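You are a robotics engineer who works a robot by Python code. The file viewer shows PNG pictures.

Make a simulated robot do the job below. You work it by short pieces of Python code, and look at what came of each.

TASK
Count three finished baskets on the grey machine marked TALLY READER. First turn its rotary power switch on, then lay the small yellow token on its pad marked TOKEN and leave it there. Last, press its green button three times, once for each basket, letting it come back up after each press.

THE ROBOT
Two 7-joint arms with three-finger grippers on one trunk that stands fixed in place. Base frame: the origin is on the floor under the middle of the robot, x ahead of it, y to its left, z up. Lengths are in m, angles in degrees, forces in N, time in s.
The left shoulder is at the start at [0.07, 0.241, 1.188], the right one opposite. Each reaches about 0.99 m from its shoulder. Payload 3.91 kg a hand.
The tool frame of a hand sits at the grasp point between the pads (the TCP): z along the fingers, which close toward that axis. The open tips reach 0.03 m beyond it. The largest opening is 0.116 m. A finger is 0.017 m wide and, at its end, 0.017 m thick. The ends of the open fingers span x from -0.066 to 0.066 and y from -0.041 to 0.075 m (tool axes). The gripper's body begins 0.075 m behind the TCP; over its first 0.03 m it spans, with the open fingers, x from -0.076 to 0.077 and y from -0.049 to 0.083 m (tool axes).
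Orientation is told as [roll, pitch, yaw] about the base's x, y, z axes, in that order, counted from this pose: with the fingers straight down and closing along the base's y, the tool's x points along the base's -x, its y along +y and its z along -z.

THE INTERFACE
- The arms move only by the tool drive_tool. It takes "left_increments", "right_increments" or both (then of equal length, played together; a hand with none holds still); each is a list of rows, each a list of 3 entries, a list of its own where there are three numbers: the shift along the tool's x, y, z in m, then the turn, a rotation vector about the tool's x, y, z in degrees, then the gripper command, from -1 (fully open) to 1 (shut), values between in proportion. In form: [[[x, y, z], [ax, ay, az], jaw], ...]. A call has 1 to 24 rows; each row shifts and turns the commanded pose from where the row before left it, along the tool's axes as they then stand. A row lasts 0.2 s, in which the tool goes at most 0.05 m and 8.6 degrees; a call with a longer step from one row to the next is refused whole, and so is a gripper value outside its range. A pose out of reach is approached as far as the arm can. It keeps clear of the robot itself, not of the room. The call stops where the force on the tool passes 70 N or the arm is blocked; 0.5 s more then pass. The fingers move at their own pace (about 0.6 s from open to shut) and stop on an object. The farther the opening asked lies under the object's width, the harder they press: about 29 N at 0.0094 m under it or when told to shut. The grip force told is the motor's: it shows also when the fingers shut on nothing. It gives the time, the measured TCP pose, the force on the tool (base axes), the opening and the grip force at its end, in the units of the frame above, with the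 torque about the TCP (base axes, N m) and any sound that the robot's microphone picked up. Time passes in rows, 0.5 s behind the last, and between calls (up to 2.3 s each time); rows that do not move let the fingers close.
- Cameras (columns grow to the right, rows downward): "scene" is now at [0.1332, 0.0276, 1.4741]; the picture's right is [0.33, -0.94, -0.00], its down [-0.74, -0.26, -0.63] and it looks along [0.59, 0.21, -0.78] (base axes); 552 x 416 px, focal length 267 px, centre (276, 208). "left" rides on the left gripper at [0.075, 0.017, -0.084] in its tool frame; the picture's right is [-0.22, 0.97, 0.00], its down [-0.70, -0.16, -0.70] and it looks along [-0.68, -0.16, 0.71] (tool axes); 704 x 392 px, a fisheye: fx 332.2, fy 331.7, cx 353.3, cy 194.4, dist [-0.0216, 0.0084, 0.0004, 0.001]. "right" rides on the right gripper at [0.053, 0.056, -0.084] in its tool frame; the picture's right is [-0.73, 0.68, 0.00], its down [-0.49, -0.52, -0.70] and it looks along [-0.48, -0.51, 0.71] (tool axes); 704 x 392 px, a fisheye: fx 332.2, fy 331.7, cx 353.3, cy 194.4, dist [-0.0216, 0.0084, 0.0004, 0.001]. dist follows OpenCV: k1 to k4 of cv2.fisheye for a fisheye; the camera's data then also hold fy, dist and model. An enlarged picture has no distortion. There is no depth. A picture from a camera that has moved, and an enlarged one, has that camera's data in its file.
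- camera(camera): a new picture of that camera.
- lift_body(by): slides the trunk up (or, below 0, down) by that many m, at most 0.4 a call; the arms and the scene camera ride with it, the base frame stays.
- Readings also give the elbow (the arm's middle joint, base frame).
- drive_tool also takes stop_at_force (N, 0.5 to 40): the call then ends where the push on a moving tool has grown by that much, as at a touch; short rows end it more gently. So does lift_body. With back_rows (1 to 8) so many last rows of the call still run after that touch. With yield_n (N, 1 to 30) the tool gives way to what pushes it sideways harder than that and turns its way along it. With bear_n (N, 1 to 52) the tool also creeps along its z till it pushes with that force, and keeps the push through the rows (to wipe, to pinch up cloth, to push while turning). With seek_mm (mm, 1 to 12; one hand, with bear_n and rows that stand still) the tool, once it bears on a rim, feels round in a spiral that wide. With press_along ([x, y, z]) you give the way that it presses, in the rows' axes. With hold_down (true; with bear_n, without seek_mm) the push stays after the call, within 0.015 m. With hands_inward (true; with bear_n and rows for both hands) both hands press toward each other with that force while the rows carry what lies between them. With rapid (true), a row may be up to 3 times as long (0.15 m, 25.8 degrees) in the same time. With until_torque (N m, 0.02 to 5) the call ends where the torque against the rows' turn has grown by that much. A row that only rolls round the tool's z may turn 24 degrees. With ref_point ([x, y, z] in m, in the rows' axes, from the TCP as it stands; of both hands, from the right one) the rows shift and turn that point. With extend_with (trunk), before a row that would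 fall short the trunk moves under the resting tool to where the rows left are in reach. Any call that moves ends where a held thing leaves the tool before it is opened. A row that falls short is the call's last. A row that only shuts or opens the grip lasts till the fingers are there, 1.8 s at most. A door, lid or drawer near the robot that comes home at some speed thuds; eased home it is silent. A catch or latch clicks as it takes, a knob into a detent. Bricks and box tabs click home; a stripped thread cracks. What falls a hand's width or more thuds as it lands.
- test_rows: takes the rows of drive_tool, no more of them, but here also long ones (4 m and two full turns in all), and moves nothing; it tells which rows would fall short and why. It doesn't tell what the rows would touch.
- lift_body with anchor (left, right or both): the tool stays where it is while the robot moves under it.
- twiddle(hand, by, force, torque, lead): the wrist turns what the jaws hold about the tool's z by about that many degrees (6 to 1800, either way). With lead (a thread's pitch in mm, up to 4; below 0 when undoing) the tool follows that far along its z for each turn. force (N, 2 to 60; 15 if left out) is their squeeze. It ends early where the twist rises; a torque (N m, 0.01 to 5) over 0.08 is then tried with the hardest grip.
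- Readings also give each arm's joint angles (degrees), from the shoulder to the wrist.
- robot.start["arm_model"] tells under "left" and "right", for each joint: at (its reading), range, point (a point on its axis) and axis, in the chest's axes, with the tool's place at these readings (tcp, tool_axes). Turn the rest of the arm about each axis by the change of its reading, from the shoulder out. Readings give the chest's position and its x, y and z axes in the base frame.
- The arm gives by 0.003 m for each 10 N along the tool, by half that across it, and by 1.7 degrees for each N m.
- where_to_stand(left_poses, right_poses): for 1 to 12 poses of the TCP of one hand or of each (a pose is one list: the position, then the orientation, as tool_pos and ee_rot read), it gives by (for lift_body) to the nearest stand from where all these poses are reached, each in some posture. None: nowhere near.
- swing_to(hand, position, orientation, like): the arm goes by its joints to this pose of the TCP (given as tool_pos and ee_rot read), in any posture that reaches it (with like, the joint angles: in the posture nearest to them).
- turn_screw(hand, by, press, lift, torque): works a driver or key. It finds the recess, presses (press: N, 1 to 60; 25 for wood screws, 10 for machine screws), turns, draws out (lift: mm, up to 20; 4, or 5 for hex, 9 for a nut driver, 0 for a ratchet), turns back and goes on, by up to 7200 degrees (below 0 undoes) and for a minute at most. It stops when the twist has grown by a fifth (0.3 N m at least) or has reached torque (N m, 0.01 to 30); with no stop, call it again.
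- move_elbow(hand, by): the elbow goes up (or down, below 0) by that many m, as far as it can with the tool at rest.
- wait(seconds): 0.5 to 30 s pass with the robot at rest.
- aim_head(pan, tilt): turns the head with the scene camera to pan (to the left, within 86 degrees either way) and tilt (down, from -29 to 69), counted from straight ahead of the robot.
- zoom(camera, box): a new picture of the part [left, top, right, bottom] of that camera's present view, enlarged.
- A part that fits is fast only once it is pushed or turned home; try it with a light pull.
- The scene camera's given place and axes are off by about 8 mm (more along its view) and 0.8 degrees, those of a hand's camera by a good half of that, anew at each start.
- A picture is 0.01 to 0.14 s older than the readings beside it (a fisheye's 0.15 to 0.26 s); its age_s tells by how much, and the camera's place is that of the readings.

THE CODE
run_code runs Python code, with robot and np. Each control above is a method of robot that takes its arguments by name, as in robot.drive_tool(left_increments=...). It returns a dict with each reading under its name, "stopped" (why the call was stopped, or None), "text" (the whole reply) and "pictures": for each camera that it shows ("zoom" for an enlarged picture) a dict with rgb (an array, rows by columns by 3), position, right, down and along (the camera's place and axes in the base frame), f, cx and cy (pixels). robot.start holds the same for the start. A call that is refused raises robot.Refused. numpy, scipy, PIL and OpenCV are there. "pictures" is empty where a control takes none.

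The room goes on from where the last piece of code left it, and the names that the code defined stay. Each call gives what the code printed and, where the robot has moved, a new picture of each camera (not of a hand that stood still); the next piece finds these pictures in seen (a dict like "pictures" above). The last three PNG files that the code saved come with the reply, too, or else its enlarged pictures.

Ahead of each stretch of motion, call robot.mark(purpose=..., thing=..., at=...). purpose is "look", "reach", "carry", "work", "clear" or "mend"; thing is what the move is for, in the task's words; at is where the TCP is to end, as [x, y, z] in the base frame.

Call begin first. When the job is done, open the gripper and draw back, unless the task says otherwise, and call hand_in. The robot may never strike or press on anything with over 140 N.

Request:
begin()

```text
The code runs in /workdir/runs/start0.
t: 0.0
left_tool_pos: [0.5753, 0.4182, 1.1667]
left_ee_rot: [0.0, 0.0, -0.1]
left_ft_force: [0.0, 0.1, -0.6]
left_torque: [0.01, 0.0, 0.02]
left_opening: 0.116
left_grip_force: 0.0
left_joint angles: [156.0, -3.3, -28.1, 93.2, 37.6, -79.4, -8.3]
left_elbow: [0.2459, 0.2342, 1.5146]
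right_tool_pos: [0.427, -0.0801, 1.2426]
right_ee_rot: [0.0, 0.2, -0.1]
right_ft_force: [0.2, 0.3, 0.2]
right_torque: [-0.01, -0.01, -0.01]
right_opening: 0.1158
right_grip_force: 0.1
right_joint angles: [146.9, 35.8, 69.7, 111.9, 101.8, 109.1, -147.5]
right_elbow: [0.2518, -0.4348, 1.4494]
trunk travel left (down, up): [-0.725, 0.115]
chest position: [0.0046, 0.0002, 1.1878]
chest axes: [[1.0, -0.0004, -0.0035], [0.0004, 1.0, -0.0002], [0.0035, 0.0002, 1.0]]
head pan, tilt: [19.2, 51.0]
at 0 s; pictures: scene, right, left
```

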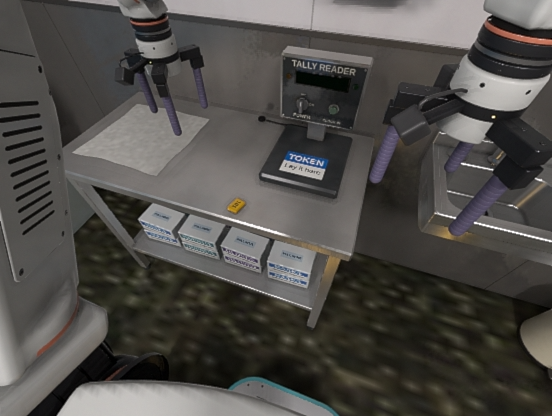

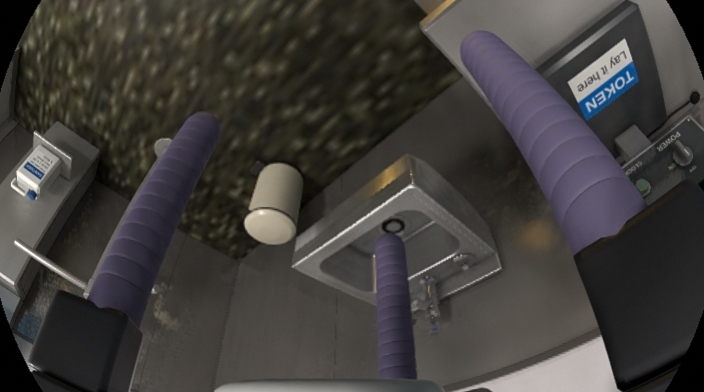

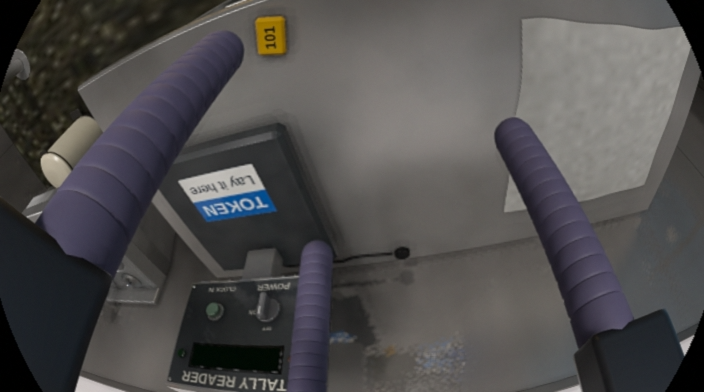

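```python
import json
print(robot.start.keys())
print(robot.start['arm_model'])
for k,v in robot.start['pictures'].items():
    print(k,{a:b for a,b in v.items() if a!='rgb'})
zs=robot.zoom(camera='scene',box=[265,40,385,135])
z2=robot.zoom(camera='left',box=[160,260,320,392])
z3=robot.zoom(camera='scene',box=[215,120,365,230])
for z in (zs,z2,z3):
    print({a:b for a,b in z['pictures']['zoom'].items() if a!='rgb'}, z['pictures']['zoom']['rgb'].shape)
```

```text
dict_keys(['stopped', 'text', 't', 'left_tool_pos', 'left_ee_rot', 'left_ft_force', 'left_torque', 'left_opening', 'left_grip_force', 'left_joint angles', 'left_elbow', 'right_tool_pos', 'right_ee_rot', 'right_ft_force', 'right_torque', 'right_opening', 'right_grip_force', 'right_joint angles', 'right_elbow', 'trunk travel left (down, up)', 'chest position', 'chest axes', 'head pan, tilt', 'pictures', 'arm_model'])
{'left': {'at': [155.96, -3.27, -28.06, 93.19, 37.57, -79.44, -8.26], 'range': [[-66.0, 170.0], [-23.0, 147.0], [-147.0, 147.0], [2.0, 144.0], [-164.0, 164.0], [-164.0, 164.0], [-172.0, 172.0]], 'point': [[0.0658, 0.1648, 0.0006], [0.0658, 0.2407, 0.0007], [0.1107, 0.2344, 0.1021], [0.2418, 0.2348, 0.3278], [0.3555, 0.2927, 0.3092], [0.5661, 0.4179, 0.2078], [0.5664, 0.4179, 0.1528]], 'axis': [[0.0, -1.0, -0.0002], [-0.9147, -0.0001, 0.4042], [-0.4036, 0.0572, -0.9132], [-0.4098, 0.881, 0.2363], [-0.7943, -0.4721, 0.3824], [0.1208, -0.8571, 0.5007], [-0.0064, -0.0003, 1.0]], 'slides': [False, False, False, False, False, False, False], 'tcp': [0.5675, 0.4179, -0.0172], 'tool_axes': [[-1.0, 0.0005, -0.0064], [0.0005, 1.0, 0.0003], [0.0064, 0.0003, -1.0]]}, 'right': {'at': [146.93, 35.79, 69.68, 111.92, 101.81, 109.12, -147.53], 'range': [[-66.0, 170.0], [-23.0, 147.0], [-147.0, 147.0], [2.0, 144.0], [-164.0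, 164.0], [-164.0, 164.0], [-172.0, 172.0]], 'point': [[0.0658, -0.1654, 0.0006], [0.0658, -0.2413, 0.0005], [0.1147, -0.3062, 0.0762], [0.248, -0.433, 0.2615], [0.3161, -0.3261, 0.2852], [0.4175, -0.0812, 0.2847], [0.4178, -0.0811, 0.2297]], 'axis': [[0.0, -1.0, -0.0002], [0.8399, 0.0001, -0.5428], [0.4403, -0.5849, 0.6812], [-0.6774, 0.2816, 0.6796], [0.3824, 0.924, -0.0017], [-0.4614, 0.7314, -0.5022], [0.0056, 0.0008, -1.0]], 'slides': [False, False, False, False, False, False, False], 'tcp': [0.4188, -0.081, 0.0597], 'tool_axes': [[-1.0, 0.0009, -0.0056], [0.0009, 1.0, 0.0008], [0.0056, 0.0008, -1.0]]}}
scene {'position': array([0.1332, 0.0276, 1.4741]), 'right': array([ 3.293e-01, -9.442e-01, -9.000e-04]), 'down': array([-0.7356, -0.2559, -0.6272]), 'along': array([ 0.592 ,  0.2072, -0.7789]), 'f': 267.1, 'cx': 276.0, 'cy': 208.0, 'age_s': 0.1}
right {'position': array([ 0.3762, -0.023 ,  1.3276]), 'right': array([7.341e-01, 6.791e-01, 7.000e-04]), 'down': array([ 0.4851, -0.5253,  0.699 ]), 'along': array([ 0.4751, -0.5129, -0.7151]), 'f': 332.2, 'cx': 353.3, 'cy': 194.4, 'fy': 331.7, 'dist': array([-0.0216,  0.0084,  0.0004,  0.001 ]), 'model': 'fisheye', 'age_s': 0.176}
left {'position': array([0.5007, 0.436 , 1.2499]), 'right': array([ 2.247e-01,  9.744e-01, -3.000e-04]), 'down': array([ 0.6964, -0.1604,  0.6995]), 'along': array([ 0.6816, -0.1574, -0.7146]), 'f': 332.2, 'cx': 353.3, 'cy': 194.4, 'fy': 331.7, 'dist': array([-0.0216,  0.0084,  0.0004,  0.001 ]), 'model': 'fisheye', 'age_s': 0.208}
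{'position': array([0.1332, 0.0276, 1.4741]), 'right': array([ 3.293e-01, -9.442e-01, -9.000e-04]), 'down': array([-0.7356, -0.2559, -0.6272]), 'along': array([ 0.592 ,  0.2072, -0.7789]), 'f': 1169.7, 'cx': 61.4, 'cy': 735.7, 'age_s': 0.1} (416, 552, 3)
{'position': array([0.5007, 0.436 , 1.2499]), 'right': array([ 2.247e-01,  9.744e-01, -3.000e-04]), 'down': array([ 0.6964, -0.1604,  0.6995]), 'along': array([ 0.6816, -0.1574, -0.7146]), 'f': 1034.7, 'cx': 809.2, 'cy': -166.3, 'age_s': 0.208} (704, 704, 3)
{'position': array([0.1332, 0.0276, 1.4741]), 'right': array([ 3.293e-01, -9.442e-01, -9.000e-04]), 'down': array([-0.7356, -0.2559, -0.6272]), 'along': array([ 0.592 ,  0.2072, -0.7789]), 'f': 983.0, 'cx': 224.5, 'cy': 329.4, 'age_s': 0.1} (416, 552, 3)
at 0 s; pictures: 002_zoom.png, 003_zoom.png, 004_zoom.png
```

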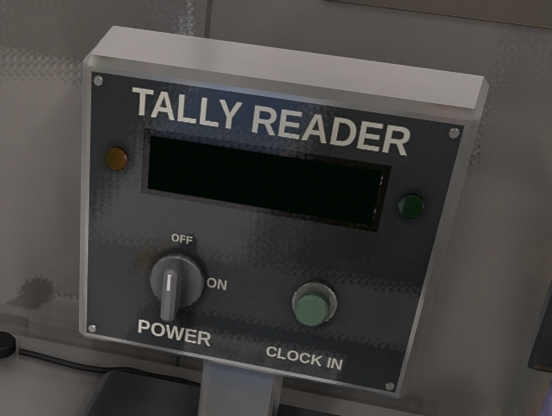

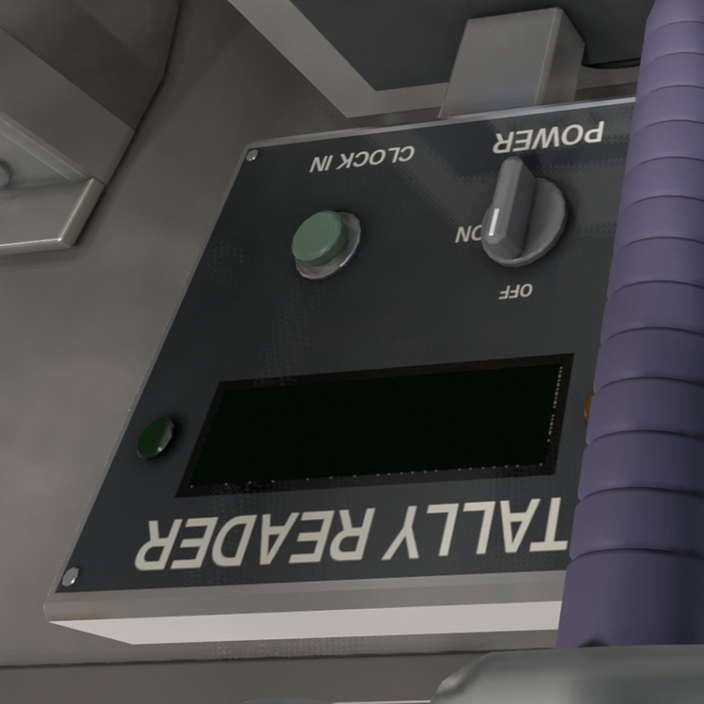

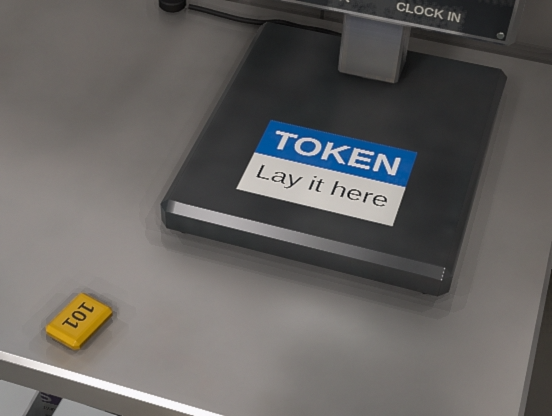

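```python
Zs=zs['pictures']['zoom'];Zl=z2['pictures']['zoom'];Zs2=z3['pictures']['zoom']
Zlt=robot.zoom(camera='left',box=[230,0,310,80])['pictures']['zoom']
Zlp=robot.zoom(camera='left',box=[140,110,350,300])['pictures']['zoom']
Zr=robot.zoom(camera='right',box=[540,10,704,210])['pictures']['zoom']
```

```text
at 0 s; pictures: 005_zoom.png, 006_zoom.png, 007_zoom.png
```

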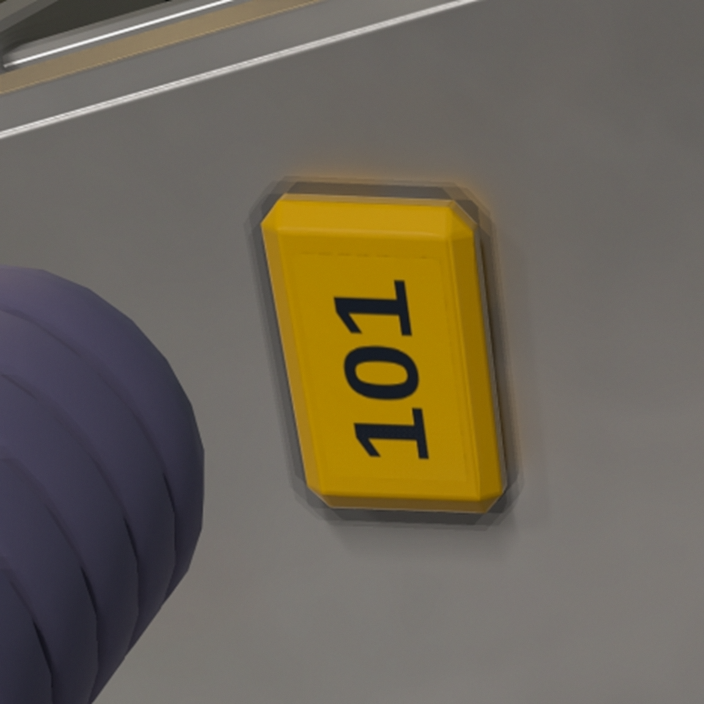

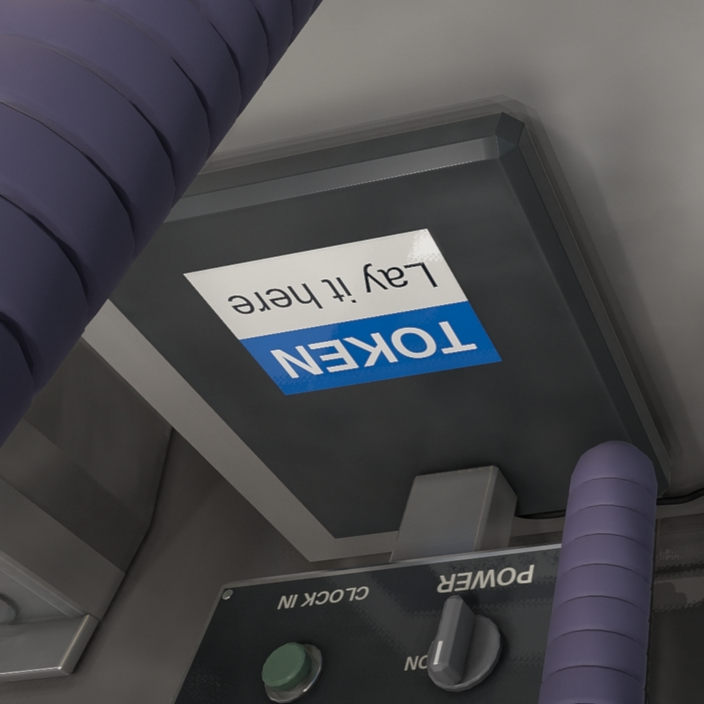

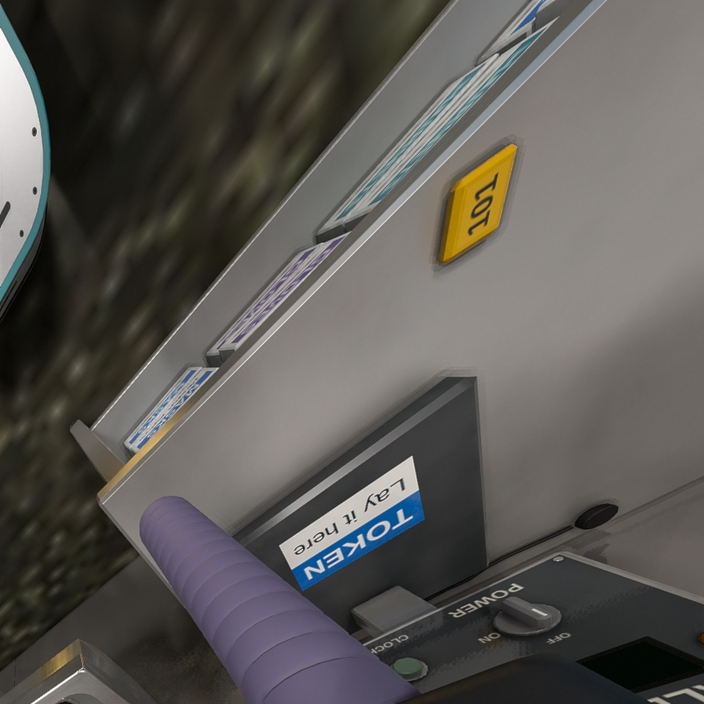

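```python
from scipy.spatial.transform import Rotation as Rot
from scipy.optimize import least_squares
import cv2
np.set_printoptions(precision=4,suppress=True)
def ray(P,u,v):
    if P.get('model')=='fisheye':
        K=np.array([[P['f'],0,P['cx']],[0,P['fy'],P['cy']],[0,0,1.]])
        xy=cv2.fisheye.undistortPoints(np.array([[[u,v]]],float),K,np.array(P['dist'],float))[0,0]
    else: xy=[(u-P['cx'])/P['f'],(v-P['cy'])/P['f']]
    d=xy[0]*np.array(P['right'])+xy[1]*np.array(P['down'])+np.array(P['along'])
    return np.array(P['position']),d/np.linalg.norm(d)
def proj(P,X):
    d=np.array(X)-P['position']; c=np.array([d@P['right'],d@P['down'],d@P['along']])
    if P.get('model')=='fisheye':
        K=np.array([[P['f'],0,P['cx']],[0,P['fy'],P['cy']],[0,0,1.]])
        return cv2.fisheye.distortPoints(np.array([[c[:2]/c[2]]]),K,np.array(P['dist'],float))[0,0]
    return np.array([P['cx']+P['f']*c[0]/c[2],P['cy']+P['f']*c[1]/c[2]])
def tri(obs):
    A=np.zeros((3,3));b=np.zeros(3);rs=[ray(*o) for o in obs]
    for o,d in rs:
        M=np.eye(3)-np.outer(d,d);A+=M;b+=M@o
    X=np.linalg.solve(A,b)
    return X,[round(float(np.linalg.norm(np.cross(X-o,d))),4) for o,d in rs]
def onplane(P,u,v,p0,n):
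    o,d=ray(P,u,v);return o+d*((np.array(p0)-o)@n)/(d@n)
pts={
'token':[(Zs2,78,317),(Zlt,381,372),(Zr,482,203)],
'lab_nl':[(Zs2,236,189),(Zlp,428,229),(Zr,412,456)],
'lab_nr':[(Zs2,393,226),(Zlp,184,273),(Zr,279,546)],
'lab_fr':[(Zs2,417,152),(Zlp,286,394)],
'lab_fl':[(Zs2,270,120),(Zlp,501,360),(Zr,425,519)],
'scr_br':[(Zs,390,386),(Zl,251,155)],
'scr_tr':[(Zs,454,133),(Zl,70,576)],
'scr_bl':[(Zs,92,328),(Zr,558,559)],
'btn':[(Zs,311,310),(Zl,316,237),(Zr,407,665)],
'mark':[(Zs,169,283),(Zl,495,222),(Zr,539,613)],
'OFF':[(Zs,182,238),(Zl,516,291),(Zr,559,638)],
'POWER':[(Zs,174,333),(Zl,549,138),(Zr,487,602)],
'CLOCK':[(Zs,304,358),(Zl,362,159)],
'lampg':[(Zs,411,206),(Zl,154,438)],
'disp_tr':[(Zs,392,165),(Zl,175,497)],
'disp_br':[(Zs,377,232),(Zl,219,382)],
'disp_bl':[(Zs,141,193),(Zl,574,353),(Zr,646,637)],
'disp_tl':[(Zs,144,128),(Zl,556,473)],
}
X={}
for k,o in pts.items():
    X[k],r=tri(o);print(k,X[k],r)
```

```text
token [0.5893 0.3123 0.8514] [0.0082, 0.005, 0.0045]
lab_nl [0.7507 0.2282 0.882 ] [0.011, 0.006, 0.0052]
lab_nr [0.7493 0.0867 0.8831] [0.0103, 0.0053, 0.0053]
lab_fr [0.8466 0.0879 0.8834] [0.0086, 0.0086]
lab_fl [0.8493 0.228  0.8847] [0.0119, 0.0064, 0.0056]
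scr_br [0.9115 0.0435 0.976 ] [0.0092, 0.0092]
scr_tr [0.9076 0.0451 1.1567] [0.0086, 0.0086]
scr_bl [0.9218 0.2757 0.9686] [0.0085, 0.0085]
btn [0.9023 0.1076 1.0316] [0.0113, 0.0076, 0.004]
mark [0.8866 0.2071 1.0426] [0.012, 0.0071, 0.0052]
OFF [0.9151 0.2077 1.0607] [0.0116, 0.0071, 0.0048]
POWER [0.9174 0.2081 0.9863] [0.0132, 0.007, 0.0063]
CLOCK [0.913  0.1089 0.9848] [0.0096, 0.0096]
lampg [0.9057 0.0596 1.11  ] [0.0087, 0.0087]
disp_tr [0.9097 0.0774 1.1314] [0.0086, 0.0086]
disp_br [0.9098 0.0773 1.0879] [0.0091, 0.0091]
disp_bl [0.9156 0.2391 1.0882] [0.0121, 0.0074, 0.0053]
disp_tl [0.9085 0.2414 1.1317] [0.0092, 0.0092]
at 0 s; pictures: none, as the robot has not moved
```

```python
camid={id(Zs):0,id(Zs2):0,id(Zl):1,id(Zlt):1,id(Zlp):1,id(Zr):2}
def adj(P,c):
    Q=dict(P);R=Rot.from_rotvec(c[3:]).as_matrix()
    Q['position']=P['position']+c[:3]
    for k in('right','down','along'):Q[k]=R@P[k]
    return Q
names=list(pts)
sig=[(.006,np.radians(.6)),(.003,np.radians(.35)),(.003,np.radians(.35))]
def res(p):
    C=p[:18].reshape(3,6);Y=dict(zip(names,p[18:].reshape(-1,3)));r=[]
    for k in names:
        for P,u,v in pts[k]:
            r+=list((proj(adj(P,C[camid[id(P)]]),Y[k])-[u,v])/2.0)
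    for i in range(3): r+=list(C[i,:3]/sig[i][0])+list(C[i,3:]/sig[i][1])
    zz=np.array([Y[k][2] for k in('lab_nl','lab_nr','lab_fr','lab_fl')]);r+=list((zz-zz.mean())/.0005)
    r+=[(Y['disp_tr'][2]-Y['disp_tl'][2])/.0005,(Y['scr_br'][2]-Y['scr_bl'][2])/.0005]
    return np.array(r)
s=least_squares(res,np.r_[np.zeros(18),np.concatenate([X[k] for k in names])])
C=s.x[:18].reshape(3,6);Y=dict(zip(names,s.x[18:].reshape(-1,3)))
print(C[:,:3],np.degrees(C[:,3:]),np.sqrt(np.mean(s.fun**2)))
for k in names:print(k,Y[k])
Ks=robot.zoom(camera='scene',box=[288,92,320,120])['pictures']['zoom']
Kl=robot.zoom(camera='left',box=[245,285,290,330])['pictures']['zoom']
Kr=robot.zoom(camera='right',box=[660,130,704,174])['pictures']['zoom']
```

```text
[[ 0.0004 -0.001   0.0051]
 [ 0.0001 -0.0006 -0.0015]
 [-0.0002  0.0009  0.0003]] [[ 0.1652 -0.7282 -0.1575]
 [-0.0494  0.1787  0.0921]
 [ 0.0855  0.0534 -0.0231]] 0.2632732339746738
token [0.59   0.3117 0.8606]
lab_nl [0.7505 0.2284 0.889 ]
lab_nr [0.7498 0.0879 0.889 ]
lab_fr [0.8505 0.0878 0.8891]
lab_fl [0.8506 0.2281 0.8892]
scr_br [0.9182 0.0418 0.9801]
scr_tr [0.9169 0.0414 1.1608]
scr_bl [0.9202 0.273  0.9801]
btn [0.9065 0.1073 1.0351]
mark [0.89   0.2072 1.046 ]
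OFF [0.9194 0.2077 1.0639]
POWER [0.92   0.2084 0.99  ]
CLOCK [0.9197 0.1075 0.9891]
lampg [0.9144 0.0565 1.1137]
disp_tr [0.9189 0.0742 1.1352]
disp_br [0.9183 0.0746 1.0917]
disp_bl [0.9205 0.2391 1.0913]
disp_tl [0.9197 0.2397 1.1352]
at 0 s; pictures: 008_zoom.png, 009_zoom.png, 010_zoom.png
```

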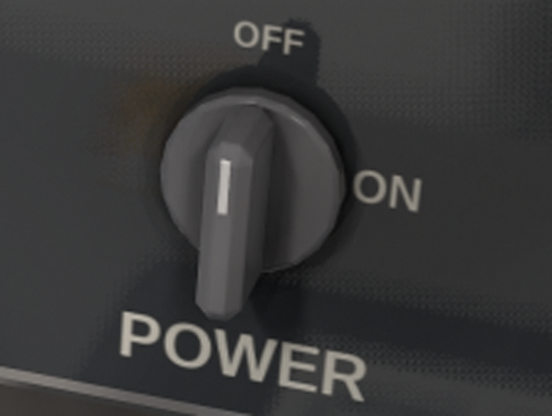

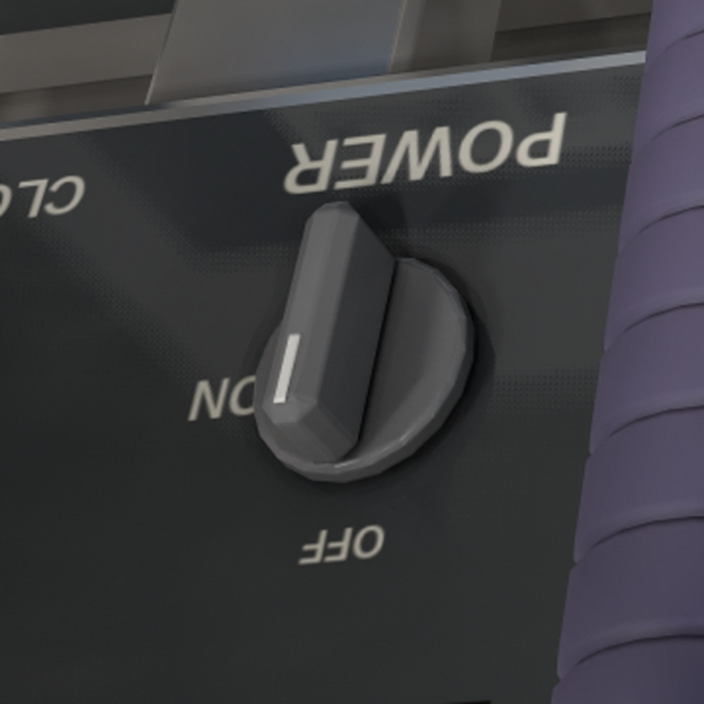

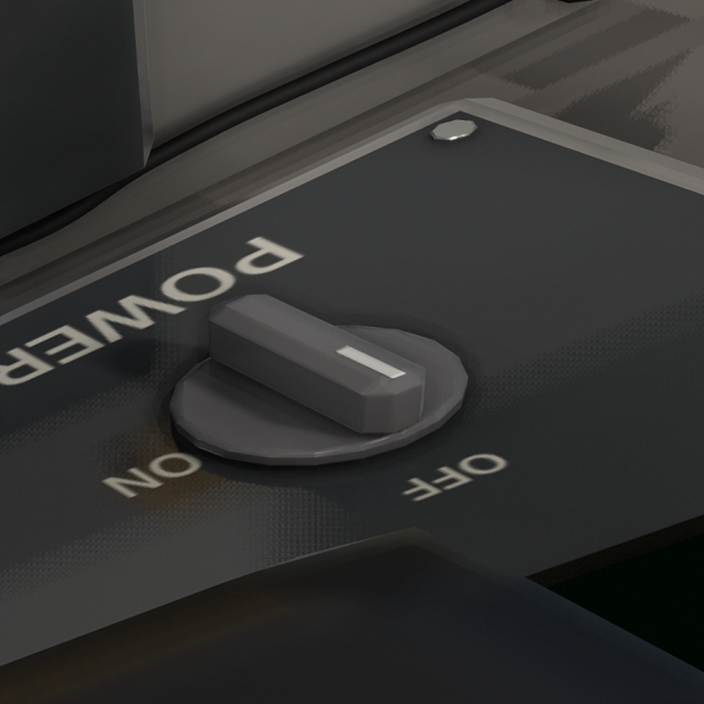

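```python
aKs,aKl,aKr=adj(Ks,C[0]),adj(Kl,C[1]),adj(Kr,C[2])
print('mark top',tri([(aKs,226,160),(aKl,280,402),(aKr,394,376)]))
print('mark bot',tri([(aKs,223,213),(aKl,293,335),(aKr,346,347)]))
print('blade bottom front',tri([(aKs,215,303),(aKl,326,207),(aKr,245,300)]))
print('ON',tri([(aKs,386,190),(aKr,152,475)]))
n=np.array([1.,0,0])
for nm,P,l in (('s',aKs,[(161,172),(345,188),(255,90),(262,272)]),('l',aKl,[(255,400),(472,335),(335,478),(405,258)]),('r',aKr,[(171,410),(467,380),(300,460),(370,326)])):
    print(nm,[onplane(P,u,v,[.915,0,0],n) for u,v in l])
print('blade width',[onplane(aKs,u,v,[.893,0,0],n) for u,v in[(206,160),(252,162),(196,300),(241,303),(230,140),(217,319)]])
aT=adj(Zlt,C[1])
print('token', [onplane(aT,u,v,[0,0,.858],np.array([0,0,1.])) for u,v in[(262,225),(474,228),(503,497),(308,490)]])
print('token top', [onplane(aT,u,v,[0,0,.8606],np.array([0,0,1.])) for u,v in[(277,237),(451,238),(479,499),(326,494)]])
aS2=adj(Zs2,C[0])
print('token s', [onplane(aS2,u,v,[0,0,.858],np.array([0,0,1.])) for u,v in[(44,326),(80,292),(113,308),(78,343)]])
print('pad', [onplane(aS2,u,v,[0,0,.889],np.array([0,0,1.])) for u,v in[(168,200),(446,267),(503,70),(268,22),(338,72),(398,83)]])
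print('pad corner bottom',tri([(aS2,166,229),(adj(Zlp,C[1]),510,113)]))
```

```text
mark top (array([0.8894, 0.2072, 1.0517]), [0.0004, 0.0005, 0.0008])
mark bot (array([0.8882, 0.2073, 1.0408]), [0.0004, 0.0003, 0.0005])
blade bottom front (array([0.8893, 0.2078, 1.0181]), [0.0014, 0.001, 0.0004])
ON (array([0.9227, 0.1798, 1.0327]), [0.0001, 0.0001])
s [array([0.915 , 0.2277, 1.0323]), array([0.915 , 0.1871, 1.036 ]), array([0.915 , 0.2084, 1.0542]), array([0.915 , 0.2036, 1.0134])]
l [array([0.915 , 0.1871, 1.0384]), array([0.915 , 0.2272, 1.0305]), array([0.915 , 0.2061, 1.0542]), array([0.915, 0.211, 1.014])]
r [array([0.915 , 0.1911, 1.0223]), array([0.915, 0.224, 1.045]), array([0.915 , 0.1947, 1.0479]), array([0.915 , 0.2258, 1.0226])]
blade width [array([0.893 , 0.2125, 1.0493]), array([0.893 , 0.2027, 1.0506]), array([0.893 , 0.2125, 1.0173]), array([0.893 , 0.2026, 1.0185]), array([0.893 , 0.2077, 1.0545]), array([0.893 , 0.2076, 1.0138])]
token [array([0.5646, 0.3006, 0.858 ]), array([0.573 , 0.3357, 0.858 ]), array([0.6156, 0.3241, 0.858 ]), array([0.6064, 0.2893, 0.858 ])]
token top [array([0.5664, 0.3032, 0.8606]), array([0.5731, 0.3319, 0.8606]), array([0.6142, 0.3204, 0.8606]), array([0.6071, 0.2932, 0.8606])]
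token s [array([0.574 , 0.3355, 0.858 ]), array([0.618 , 0.3231, 0.858 ]), array([0.6106, 0.2896, 0.858 ]), array([0.5668, 0.3016, 0.858 ])]
pad [array([0.7175, 0.2803, 0.889 ]), array([0.7174, 0.0354, 0.889 ]), array([1.0028, 0.033 , 0.889 ]), array([1.006 , 0.2794, 0.889 ]), array([0.9457, 0.1876, 0.889 ]), array([0.9477, 0.1272, 0.889 ])]
pad corner bottom (array([0.7136, 0.2823, 0.8566]), [0.0, 0.0])
at 0 s; pictures: none, as the robot has not moved
```

```python
R0=np.diag([-1.,1,-1])
def Rof(rpy): return Rot.from_euler('xyz',rpy,degrees=True).as_matrix()@R0
def rpyof(R): return Rot.from_matrix(R@R0.T).as_euler('xyz',degrees=True)
def pose(r,h='left'): return np.array(r[h+'_tool_pos'],float),Rof(r[h+'_ee_rot'])
def jaw(op): return float(np.clip(1-2*op/0.116,-1,1))
def torows(p,R,poses):
    rows=[]
    for q,Q,j in poses:
        rows.append([[float(a) for a in R.T@(q-p)],[float(a) for a in Rot.from_matrix(R.T@Q).as_rotvec(degrees=True)],float(j)])
        p,R=q,Q
    return rows
def ease(n,a=0.25):
    t=np.linspace(0,1,2001);v=np.clip(np.minimum(t,1-t)/a,0,1);s=np.cumsum(v);s/=s[-1]
    return np.interp(np.arange(1,n+1)/n,t,s)
def bez(P,s):
    P=[np.array(p,float) for p in P]
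    while len(P)>1:P=[(1-s)*a+s*b for a,b in zip(P,P[1:])]
    return P[0]
def slerp(A,B,s): return A@Rot.from_rotvec(Rot.from_matrix(A.T@B).as_rotvec()*s).as_matrix()
def path(P,A,B,j0,j1,n,r0=0.,r1=1.,a=.25):
    return [(bez(P,s),slerp(A,B,np.clip((s-r0)/(r1-r0),0,1)),j0+(j1-j0)*min(1,s*1.3)) for s in ease(n,a)]
def steps(rows): return max(np.linalg.norm(r[0]) for r in rows),max(np.linalg.norm(r[1]) for r in rows)
def show(r):
    print({k:r[k] for k in r if k.startswith('left_') or k in('stopped','t')}); 
p0,Ra=pose(robot.start)
RH=Rof([0,-90,0])
pre=np.array([.825,.2028,1.034])
P1=path([p0,p0+[.07,-.07,-.03],pre+[-.08,0,0],pre],Ra,RH,-1,jaw(.046),15,a=.22)
rows1=torows(p0,Ra,P1);print(steps(rows1))
print(robot.test_rows(left_increments=rows1)['text'])
ext=[(np.array([.88,.2028,1.034]),RH,0)]+[(np.array([.88,.2028,1.034]),RH@Rot.from_euler('z',a,degrees=True).as_matrix(),0) for a in(30,60,95)]
print(robot.test_rows(left_increments=torows(p0,Ra,P1+ext))['text'])
```

```text
(np.float64(0.036202191128197656), np.float64(7.692311421642757))
every row is in reach
every row is in reach
at 0 s; pictures: scene
```

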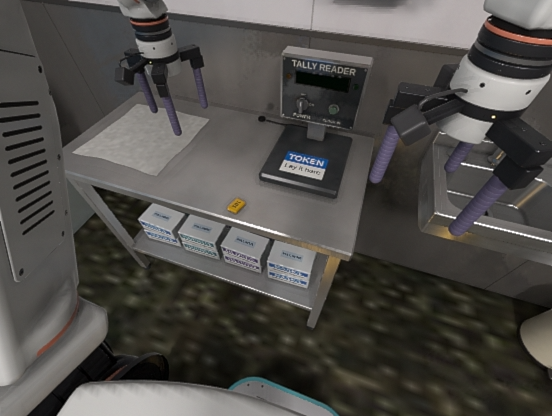

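```python
robot.mark(purpose='reach',thing='rotary power switch',at=[float(a) for a in pre])
r=robot.drive_tool(left_increments=rows1)
print(r['text'])
```

```text
t: 4.2
left_tool_pos: [0.8255, 0.2025, 1.0348]
left_ee_rot: [135.8, -90.0, -135.4]
left_ft_force: [-0.8, 0.9, -0.8]
left_torque: [0.02, 0.01, -0.01]
left_opening: 0.0464
left_grip_force: 0.0
left_joint angles: [120.1, 18.2, 21.6, 97.9, -25.2, 75.2, -46.9]
left_elbow: [0.3935, 0.345, 1.338]
right_tool_pos: [0.4274, -0.0804, 1.2428]
right_ee_rot: [0.0, 0.2, -0.1]
right_ft_force: [-0.2, 0.6, -0.3]
right_torque: [0.02, 0.02, -0.03]
right_opening: 0.1158
right_grip_force: 0.1
right_joint angles: [147.0, 35.8, 69.7, 111.9, 101.8, 109.3, -147.6]
right_elbow: [0.2518, -0.4348, 1.4494]
left joints allow a turn about the tool's z of: [110.0, -300.0]
trunk travel left (down, up): [-0.725, 0.115]
chest position: [0.0045, 0.0008, 1.1878]
chest axes: [[1.0, 0.0, -0.004], [0.0, 1.0, -0.0001], [0.004, 0.0001, 1.0]]
head pan, tilt: [19.2, 51.0]
at 4 s; pictures: scene, left
```

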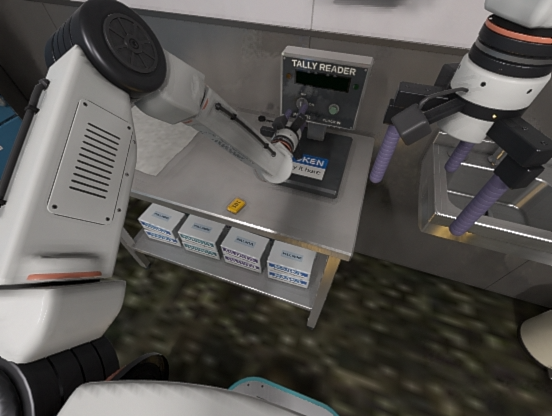

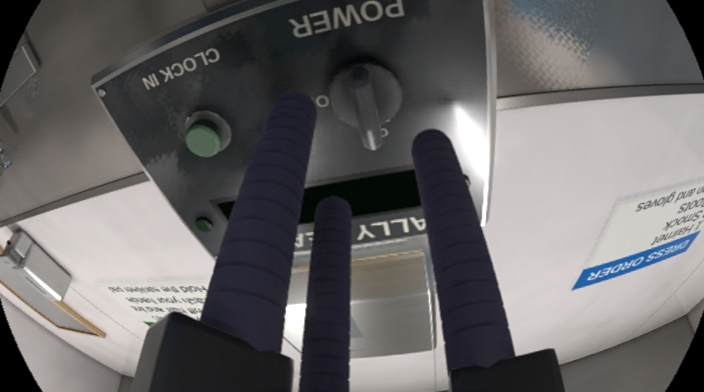

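```python
L1=seen['left'];r1=r
A1=robot.zoom(camera='left',box=[280,40,470,230])['pictures']['zoom']
B1=robot.zoom(camera='left',box=[80,30,260,250])['pictures']['zoom']
S1=robot.zoom(camera='scene',box=[265,80,345,140])['pictures']['zoom']
print({a:b for a,b in A1.items() if a!='rgb'})
```

```text
{'position': array([0.7405, 0.2208, 0.9599]), 'right': array([-0.0042,  0.9744,  0.2248]), 'down': array([-0.6984, -0.1637,  0.6967]), 'along': array([ 0.7157, -0.154 ,  0.6812]), 'f': 1092.0, 'cx': 266.2, 'cy': 580.2, 'age_s': 0.213}
at 4 s; pictures: 016_zoom.png, 017_zoom.png, 018_zoom.png
```

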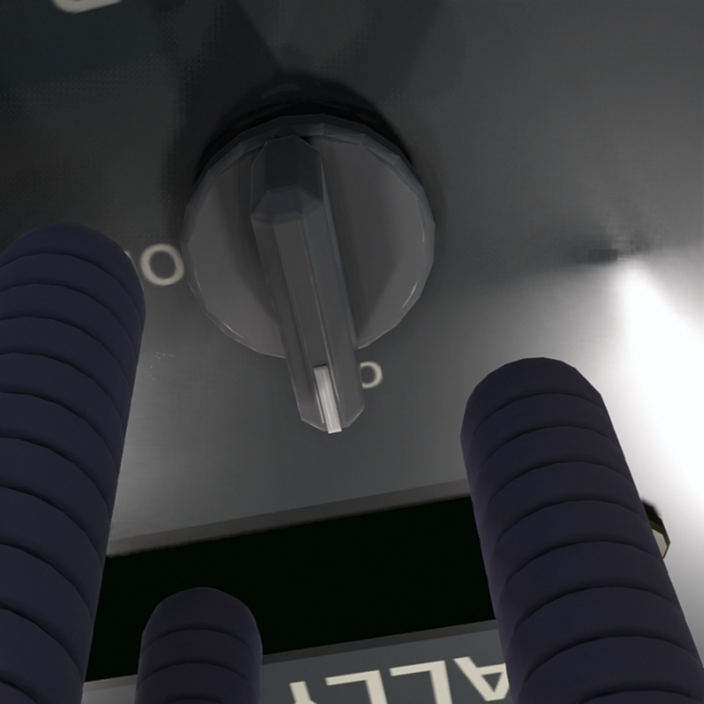

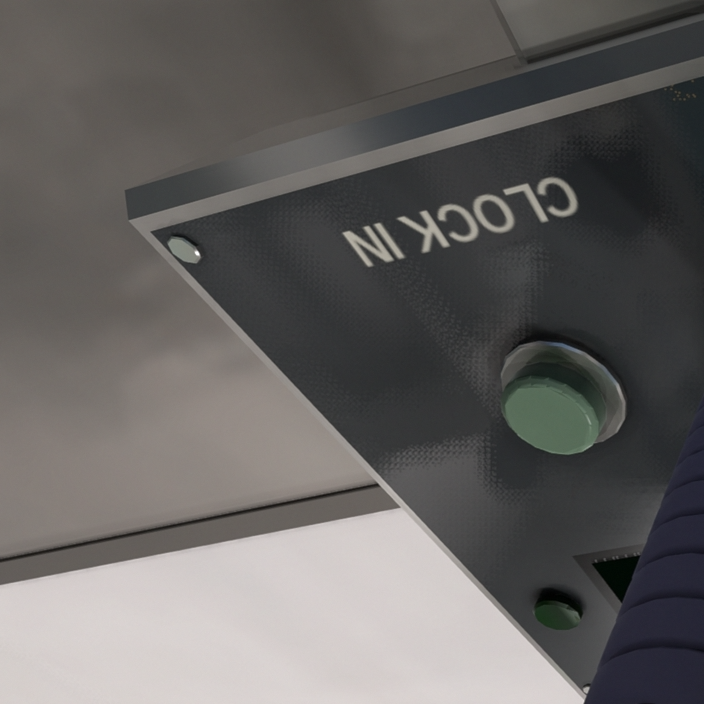

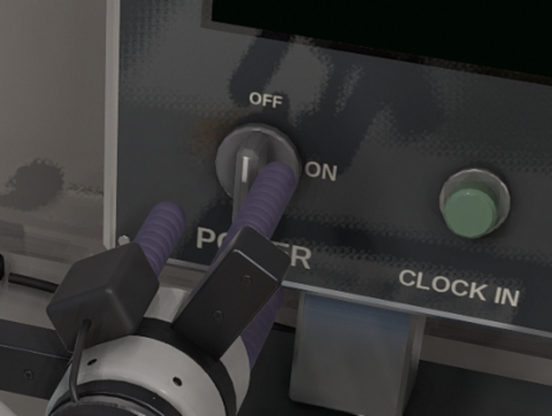

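```python
def adjc(P,c):
    Q=dict(P);M=np.c_[P['right'],P['down'],P['along']];R=Rot.from_rotvec(M@c[3:]).as_matrix()
    Q['position']=P['position']+M@c[:3]
    for k in('right','down','along'):Q[k]=R@P[k]
    return Q
for P,i in((Ks,0),(Kl,1),(Kr,2),(A1,1),(B1,1),(S1,0)):camid[id(P)]=i
pts['mtop']=[(Ks,226,160),(Kl,280,402),(Kr,394,376),(A1,335,432)]
pts['mbot']=[(Ks,223,213),(Kl,293,335),(Kr,346,347),(A1,320,367)]
pts['btn']=[(Zs,311,310),(Zl,316,237),(Zr,407,665),(B1,551,419)]
pts['CLOCK']+=[(B1,465,222)]
pts['scr_br']+=[(B1,184,249)]
pts['lampg']+=[(B1,557,612)]
names=list(pts)
for k in names:
    if k not in Y:Y[k]=tri(pts[k])[0]
def res(p):
    C=p[:18].reshape(3,6);Y=dict(zip(names,p[18:].reshape(-1,3)));r=[]
    for k in names:
        for P,u,v in pts[k]:
            r+=list((proj(adjc(P,C[camid[id(P)]]),Y[k])-[u,v])/2.5)
    for i in range(3): r+=list(C[i,:3]/sig[i][0])+list(C[i,3:]/sig[i][1])
    zz=np.array([Y[k][2] for k in('lab_nl','lab_nr','lab_fr','lab_fl')]);r+=list((zz-zz.mean())/.0005)
    r+=[(Y['disp_tr'][2]-Y['disp_tl'][2])/.0005,(Y['scr_br'][2]-Y['scr_bl'][2])/.0005]
    return np.array(r)
s=least_squares(res,np.r_[np.zeros(18),np.concatenate([Y[k] for k in names])])
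C=s.x[:18].reshape(3,6);Y=dict(zip(names,s.x[18:].reshape(-1,3)))
print(C[:,:3],np.degrees(C[:,3:]),np.sqrt(np.mean(s.fun**2)))
for k in names:print(k,Y[k])
from PIL import Image,ImageDraw
def fingers(P,p,R,op,fn):
    im=Image.fromarray(P['rgb']).point(lambda a:int(255*(a/255)**.6));d=ImageDraw.Draw(im);rr=op/2+.0085
    for a in(90,210,330):
        c=p+R@np.array([rr*np.cos(np.radians(a)),rr*np.sin(np.radians(a)),.0215])
        w=c-P['position'];w/=np.linalg.norm(w);e1=np.cross(w,[0,0,1.]);e1/=np.linalg.norm(e1);e2=np.cross(w,e1)
        d.line([tuple(proj(P,c+.0085*(np.cos(t)*e1+np.sin(t)*e2))) for t in np.linspace(0,6.3,40)],fill='yellow')
    im.save(fn)
p1,R1=pose(r1)
fingers(adjc(A1,C[1]),p1,R1,.0464,'f1.png')
aA=adjc(A1,C[1])
print([onplane(aA,u,v,[.915,0,0],n) for u,v in[(186,245),(434,235),(305,135),(270,354)]])
print([onplane(aA,u,v,[.893,0,0],n) for u,v in[(251,214),(327,205),(301,418),(364,408)]])
aB=adjc(B1,C[1])
print([onplane(aB,u,v,Y['btn'],n) for u,v in[(503,405),(598,432),(535,384),(565,454)]])
```

```text
[[ 0.0004 -0.0018 -0.0038]
 [-0.0026 -0.0048 -0.001 ]
 [-0.0005 -0.0016 -0.0023]] [[ 0.6408  0.0532  0.0615]
 [ 0.1184 -0.275  -0.05  ]
 [ 0.1838  0.0756 -0.1934]] 0.3947938827070756
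token [0.5839 0.3107 0.8639]
lab_nl [0.7419 0.228  0.8931]
lab_nr [0.7409 0.0888 0.893 ]
lab_fr [0.8402 0.0887 0.8931]
lab_fl [0.8406 0.2275 0.8932]
scr_br [0.908  0.0426 0.9824]
scr_tr [0.9059 0.0428 1.1618]
scr_bl [0.9104 0.2727 0.9824]
btn [0.896  0.1074 1.037 ]
mark [0.8794 0.207  1.0483]
OFF [0.9083 0.2075 1.0661]
POWER [0.9087 0.2081 0.9931]
CLOCK [0.909  0.1085 0.992 ]
lampg [0.9051 0.0569 1.1147]
disp_tr [0.9082 0.0751 1.1363]
disp_br [0.9073 0.0756 1.0934]
disp_bl [0.9094 0.2385 1.093 ]
disp_tl [0.909  0.2391 1.1363]
mtop [0.8783 0.2067 1.0544]
mbot [0.8781 0.207  1.0431]
[array([0.915 , 0.1861, 1.0379]), array([0.915 , 0.2271, 1.0456]), array([0.915 , 0.2094, 1.0243]), array([0.915 , 0.1951, 1.062 ])]
[array([0.893 , 0.2008, 1.0248]), array([0.893 , 0.2117, 1.026 ]), array([0.893 , 0.2004, 1.0616]), array([0.893, 0.211, 1.062])]
[array([0.896 , 0.0979, 1.0304]), array([0.896 , 0.1168, 1.0433]), array([0.896 , 0.1092, 1.0268]), array([0.896 , 0.1046, 1.0477])]
at 4 s; pictures: f1.png
```

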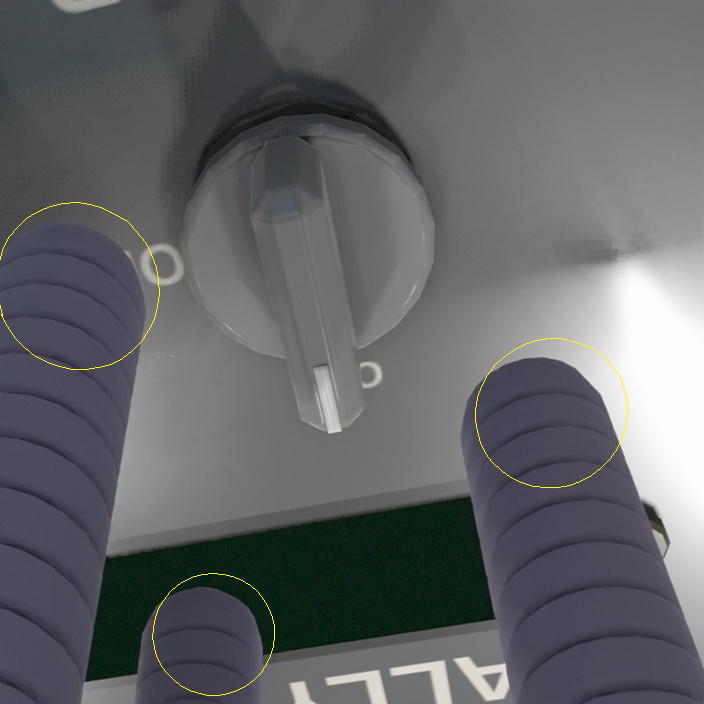

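```python
L0=robot.start['pictures']['left'];Rr0=robot.start['pictures']['right']
def crop(P,box,k,fn):
    im=Image.fromarray(P['rgb']).crop(box);im=im.resize((im.width*k,im.height*k),Image.BICUBIC);im.save(fn);return im
ims=[Image.fromarray(L0['rgb']).crop((u-30,v-30,u+30,v+30)).resize((360,360),Image.BICUBIC) for u,v in[(225,50),(513,135),(317,255)]]
ims+=[Image.fromarray(Rr0['rgb']).crop((u-30,v-30,u+30,v+30)).resize((360,360),Image.BICUBIC) for u,v in[(203,130),(480,50),(390,248)]]
M=Image.new('RGB',(1080,720))
for i,im in enumerate(ims):M.paste(im,(360*(i%3),360*(i//3)))
M.point(lambda a:int(255*(a/255)**.7)).save('tips.png')
p0r,R0r=pose(robot.start,'right')
for P,p,R in((L0,p0,Ra),(Rr0,p0r,R0r)):
    for a in(90,210,330):
        rr=.058+.0085
        print(a,proj(P,p+R@np.array([rr*np.cos(np.radians(a)),rr*np.sin(np.radians(a)),.0215])))
```

```text
90 [515.4032 121.327 ]
210 [315.158  245.4788]
330 [215.7386  34.6884]
90 [483.3386  31.5637]
210 [387.2056 242.3319]
330 [187.8973 119.2031]
at 4 s; pictures: tips.png
```

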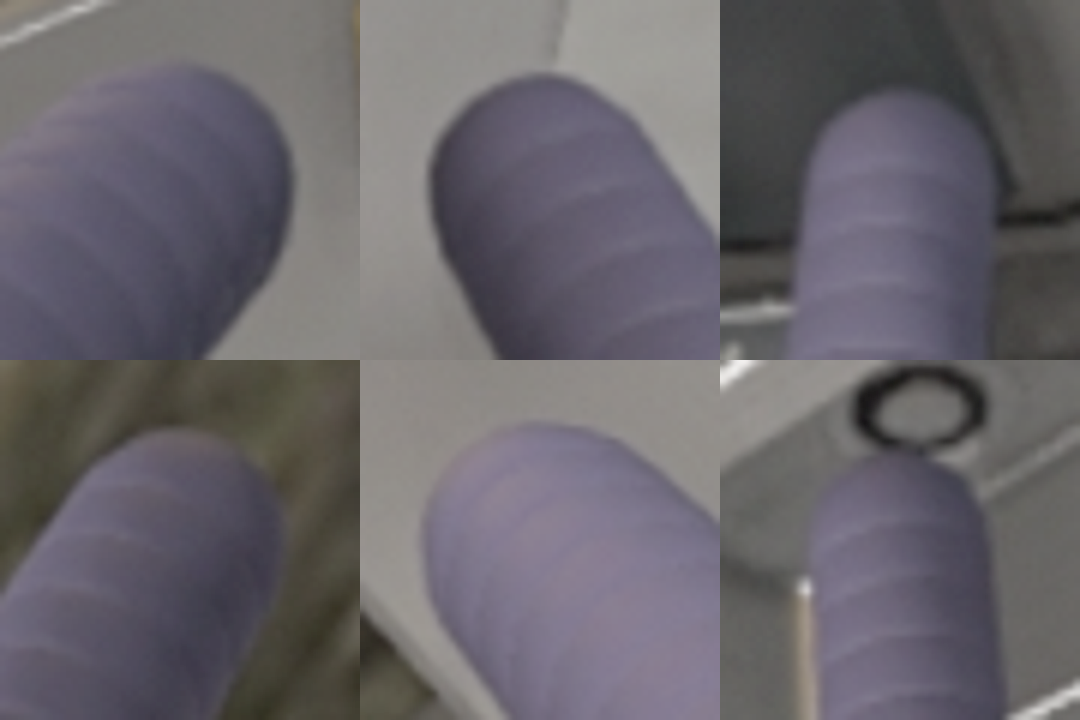

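```python
camid[id(L0)]=1;camid[id(Rr0)]=2
fobs=[(L0,p0,Ra,.116,330,223.7,51.2,.8),(L0,p0,Ra,.116,90,513.3,135.7,.8),(L0,p0,Ra,.116,210,317,255.5,.8),
(Rr0,p0r,R0r,.1158,330,202.2,129.2,.8),(Rr0,p0r,R0r,.1158,90,481,51.2,.8),(Rr0,p0r,R0r,.1158,210,389.5,248.7,.8),
(A1,p1,R1,.0464,330,67,305,3),(A1,p1,R1,.0464,90,535,430,3),(A1,p1,R1,.0464,210,201,648,3)]
def res2(p):
    r=list(res(p[:-2]));C=p[:18].reshape(3,6);dz,dr=p[-2:]
    for P,q,R,op,a,u,v,sg in fobs:
        rr=op/2+.0085+dr
        r+=list((proj(adjc(P,C[camid[id(P)]]),q+R@np.array([rr*np.cos(np.radians(a)),rr*np.sin(np.radians(a)),.0215+dz]))-[u,v])/sg)
    return np.array(r+[dz/.005,dr/.002])
s2=least_squares(res2,np.r_[s.x,0,0])
C=s2.x[:18].reshape(3,6);Y=dict(zip(names,s2.x[18:-2].reshape(-1,3)))
print(C[:,:3],np.degrees(C[:,3:]),np.sqrt(np.mean(s2.fun**2)),s2.x[-2:],s2.fun[-20:])
cov=np.linalg.inv(s2.jac.T@s2.jac);sd=np.sqrt(np.diag(cov))
for i,k in enumerate(names):print(k,Y[k],sd[18+3*i:21+3*i])
print(sd[-2:])
```

```text
[[-0.0011 -0.0016 -0.0054]
 [-0.0011 -0.0049 -0.0043]
 [-0.0012 -0.0033 -0.0084]] [[ 0.4321 -0.0995  0.1224]
 [ 0.7097 -0.1216 -0.2123]
 [ 0.4233 -0.3614 -0.2659]] 0.7084000674151967 [0.0013 0.0005] [-1.014   2.5548  1.5848  2.5098  1.9297  0.3458 -0.9835  1.4581  0.7101
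 -0.3756  0.2058 -1.9894 -0.2291 -2.0011 -1.496  -1.8911  0.043  -2.3877
  0.2625  0.2661]
token [0.5787 0.3135 0.864 ] [0.0012 0.0009 0.002 ]
lab_nl [0.7386 0.2307 0.8902] [0.0018 0.0012 0.0015]
lab_nr [0.7378 0.091  0.8902] [0.0018 0.0015 0.0015]
lab_fr [0.8371 0.0916 0.8902] [0.0024 0.0018 0.0016]
lab_fl [0.8373 0.2304 0.8903] [0.0023 0.0013 0.0015]
scr_br [0.9058 0.0457 0.9793] [0.0016 0.0015 0.0007]
scr_tr [0.9061 0.045  1.1586] [0.0021 0.0017 0.0012]
scr_bl [0.9082 0.2753 0.9793] [0.0034 0.0016 0.0009]
btn [0.8947 0.1101 1.0338] [0.0013 0.001  0.0009]
mark [0.8782 0.2098 1.0451] [0.002  0.0009 0.0014]
OFF [0.9075 0.2103 1.0627] [0.0022 0.001  0.0014]
POWER [0.9075 0.2109 0.9892] [0.0025 0.0011 0.0017]
CLOCK [0.907  0.1114 0.9887] [0.0017 0.0012 0.0008]
lampg [0.9046 0.0597 1.1116] [0.0012 0.0011 0.001 ]
disp_tr [0.9079 0.0776 1.1332] [0.0022 0.0015 0.0012]
disp_br [0.9069 0.078  1.09  ] [0.0024 0.0017 0.0014]
disp_bl [0.9087 0.2415 1.0899] [0.002  0.0009 0.0013]
disp_tl [0.9088 0.2419 1.1332] [0.0025 0.0012 0.0012]
mtop [0.8772 0.2095 1.0512] [0.0009 0.0004 0.0009]
mbot [0.8769 0.2097 1.0399] [0.0009 0.0004 0.0009]
[0.0012 0.0004]
at 4 s; pictures: none, as the robot has not moved
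```

```python
g=np.array([.8685,.2040,1.0348])
robot.mark(purpose='reach',thing='rotary power switch',at=[float(a) for a in g])
rows=torows(p1,R1,path([p1,g],R1,RH,jaw(.046),jaw(.042),5))
r=robot.drive_tool(left_increments=rows,stop_at_force=5)
show(r);r2=r
A2=robot.zoom(camera='left',box=[260,70,480,290])['pictures']['zoom']
S2=robot.zoom(camera='scene',box=[275,85,335,130])['pictures']['zoom']
```

```text
{'stopped': None, 't': 6.4, 'left_tool_pos': [0.8661, 0.2048, 1.0336], 'left_ee_rot': [2.5, -90.0, -2.5], 'left_ft_force': [-0.2, -0.1, -0.1], 'left_torque': [0.0, 0.02, 0.01], 'left_opening': 0.0422, 'left_grip_force': 0.1, 'left_joint angles': [116.6, 17.2, 22.9, 89.0, -23.5, 68.2, -44.3], 'left_elbow': [0.4013, 0.3382, 1.3227]}
at 6 s; pictures: scene, left, 020_zoom.png, 021_zoom.png
```

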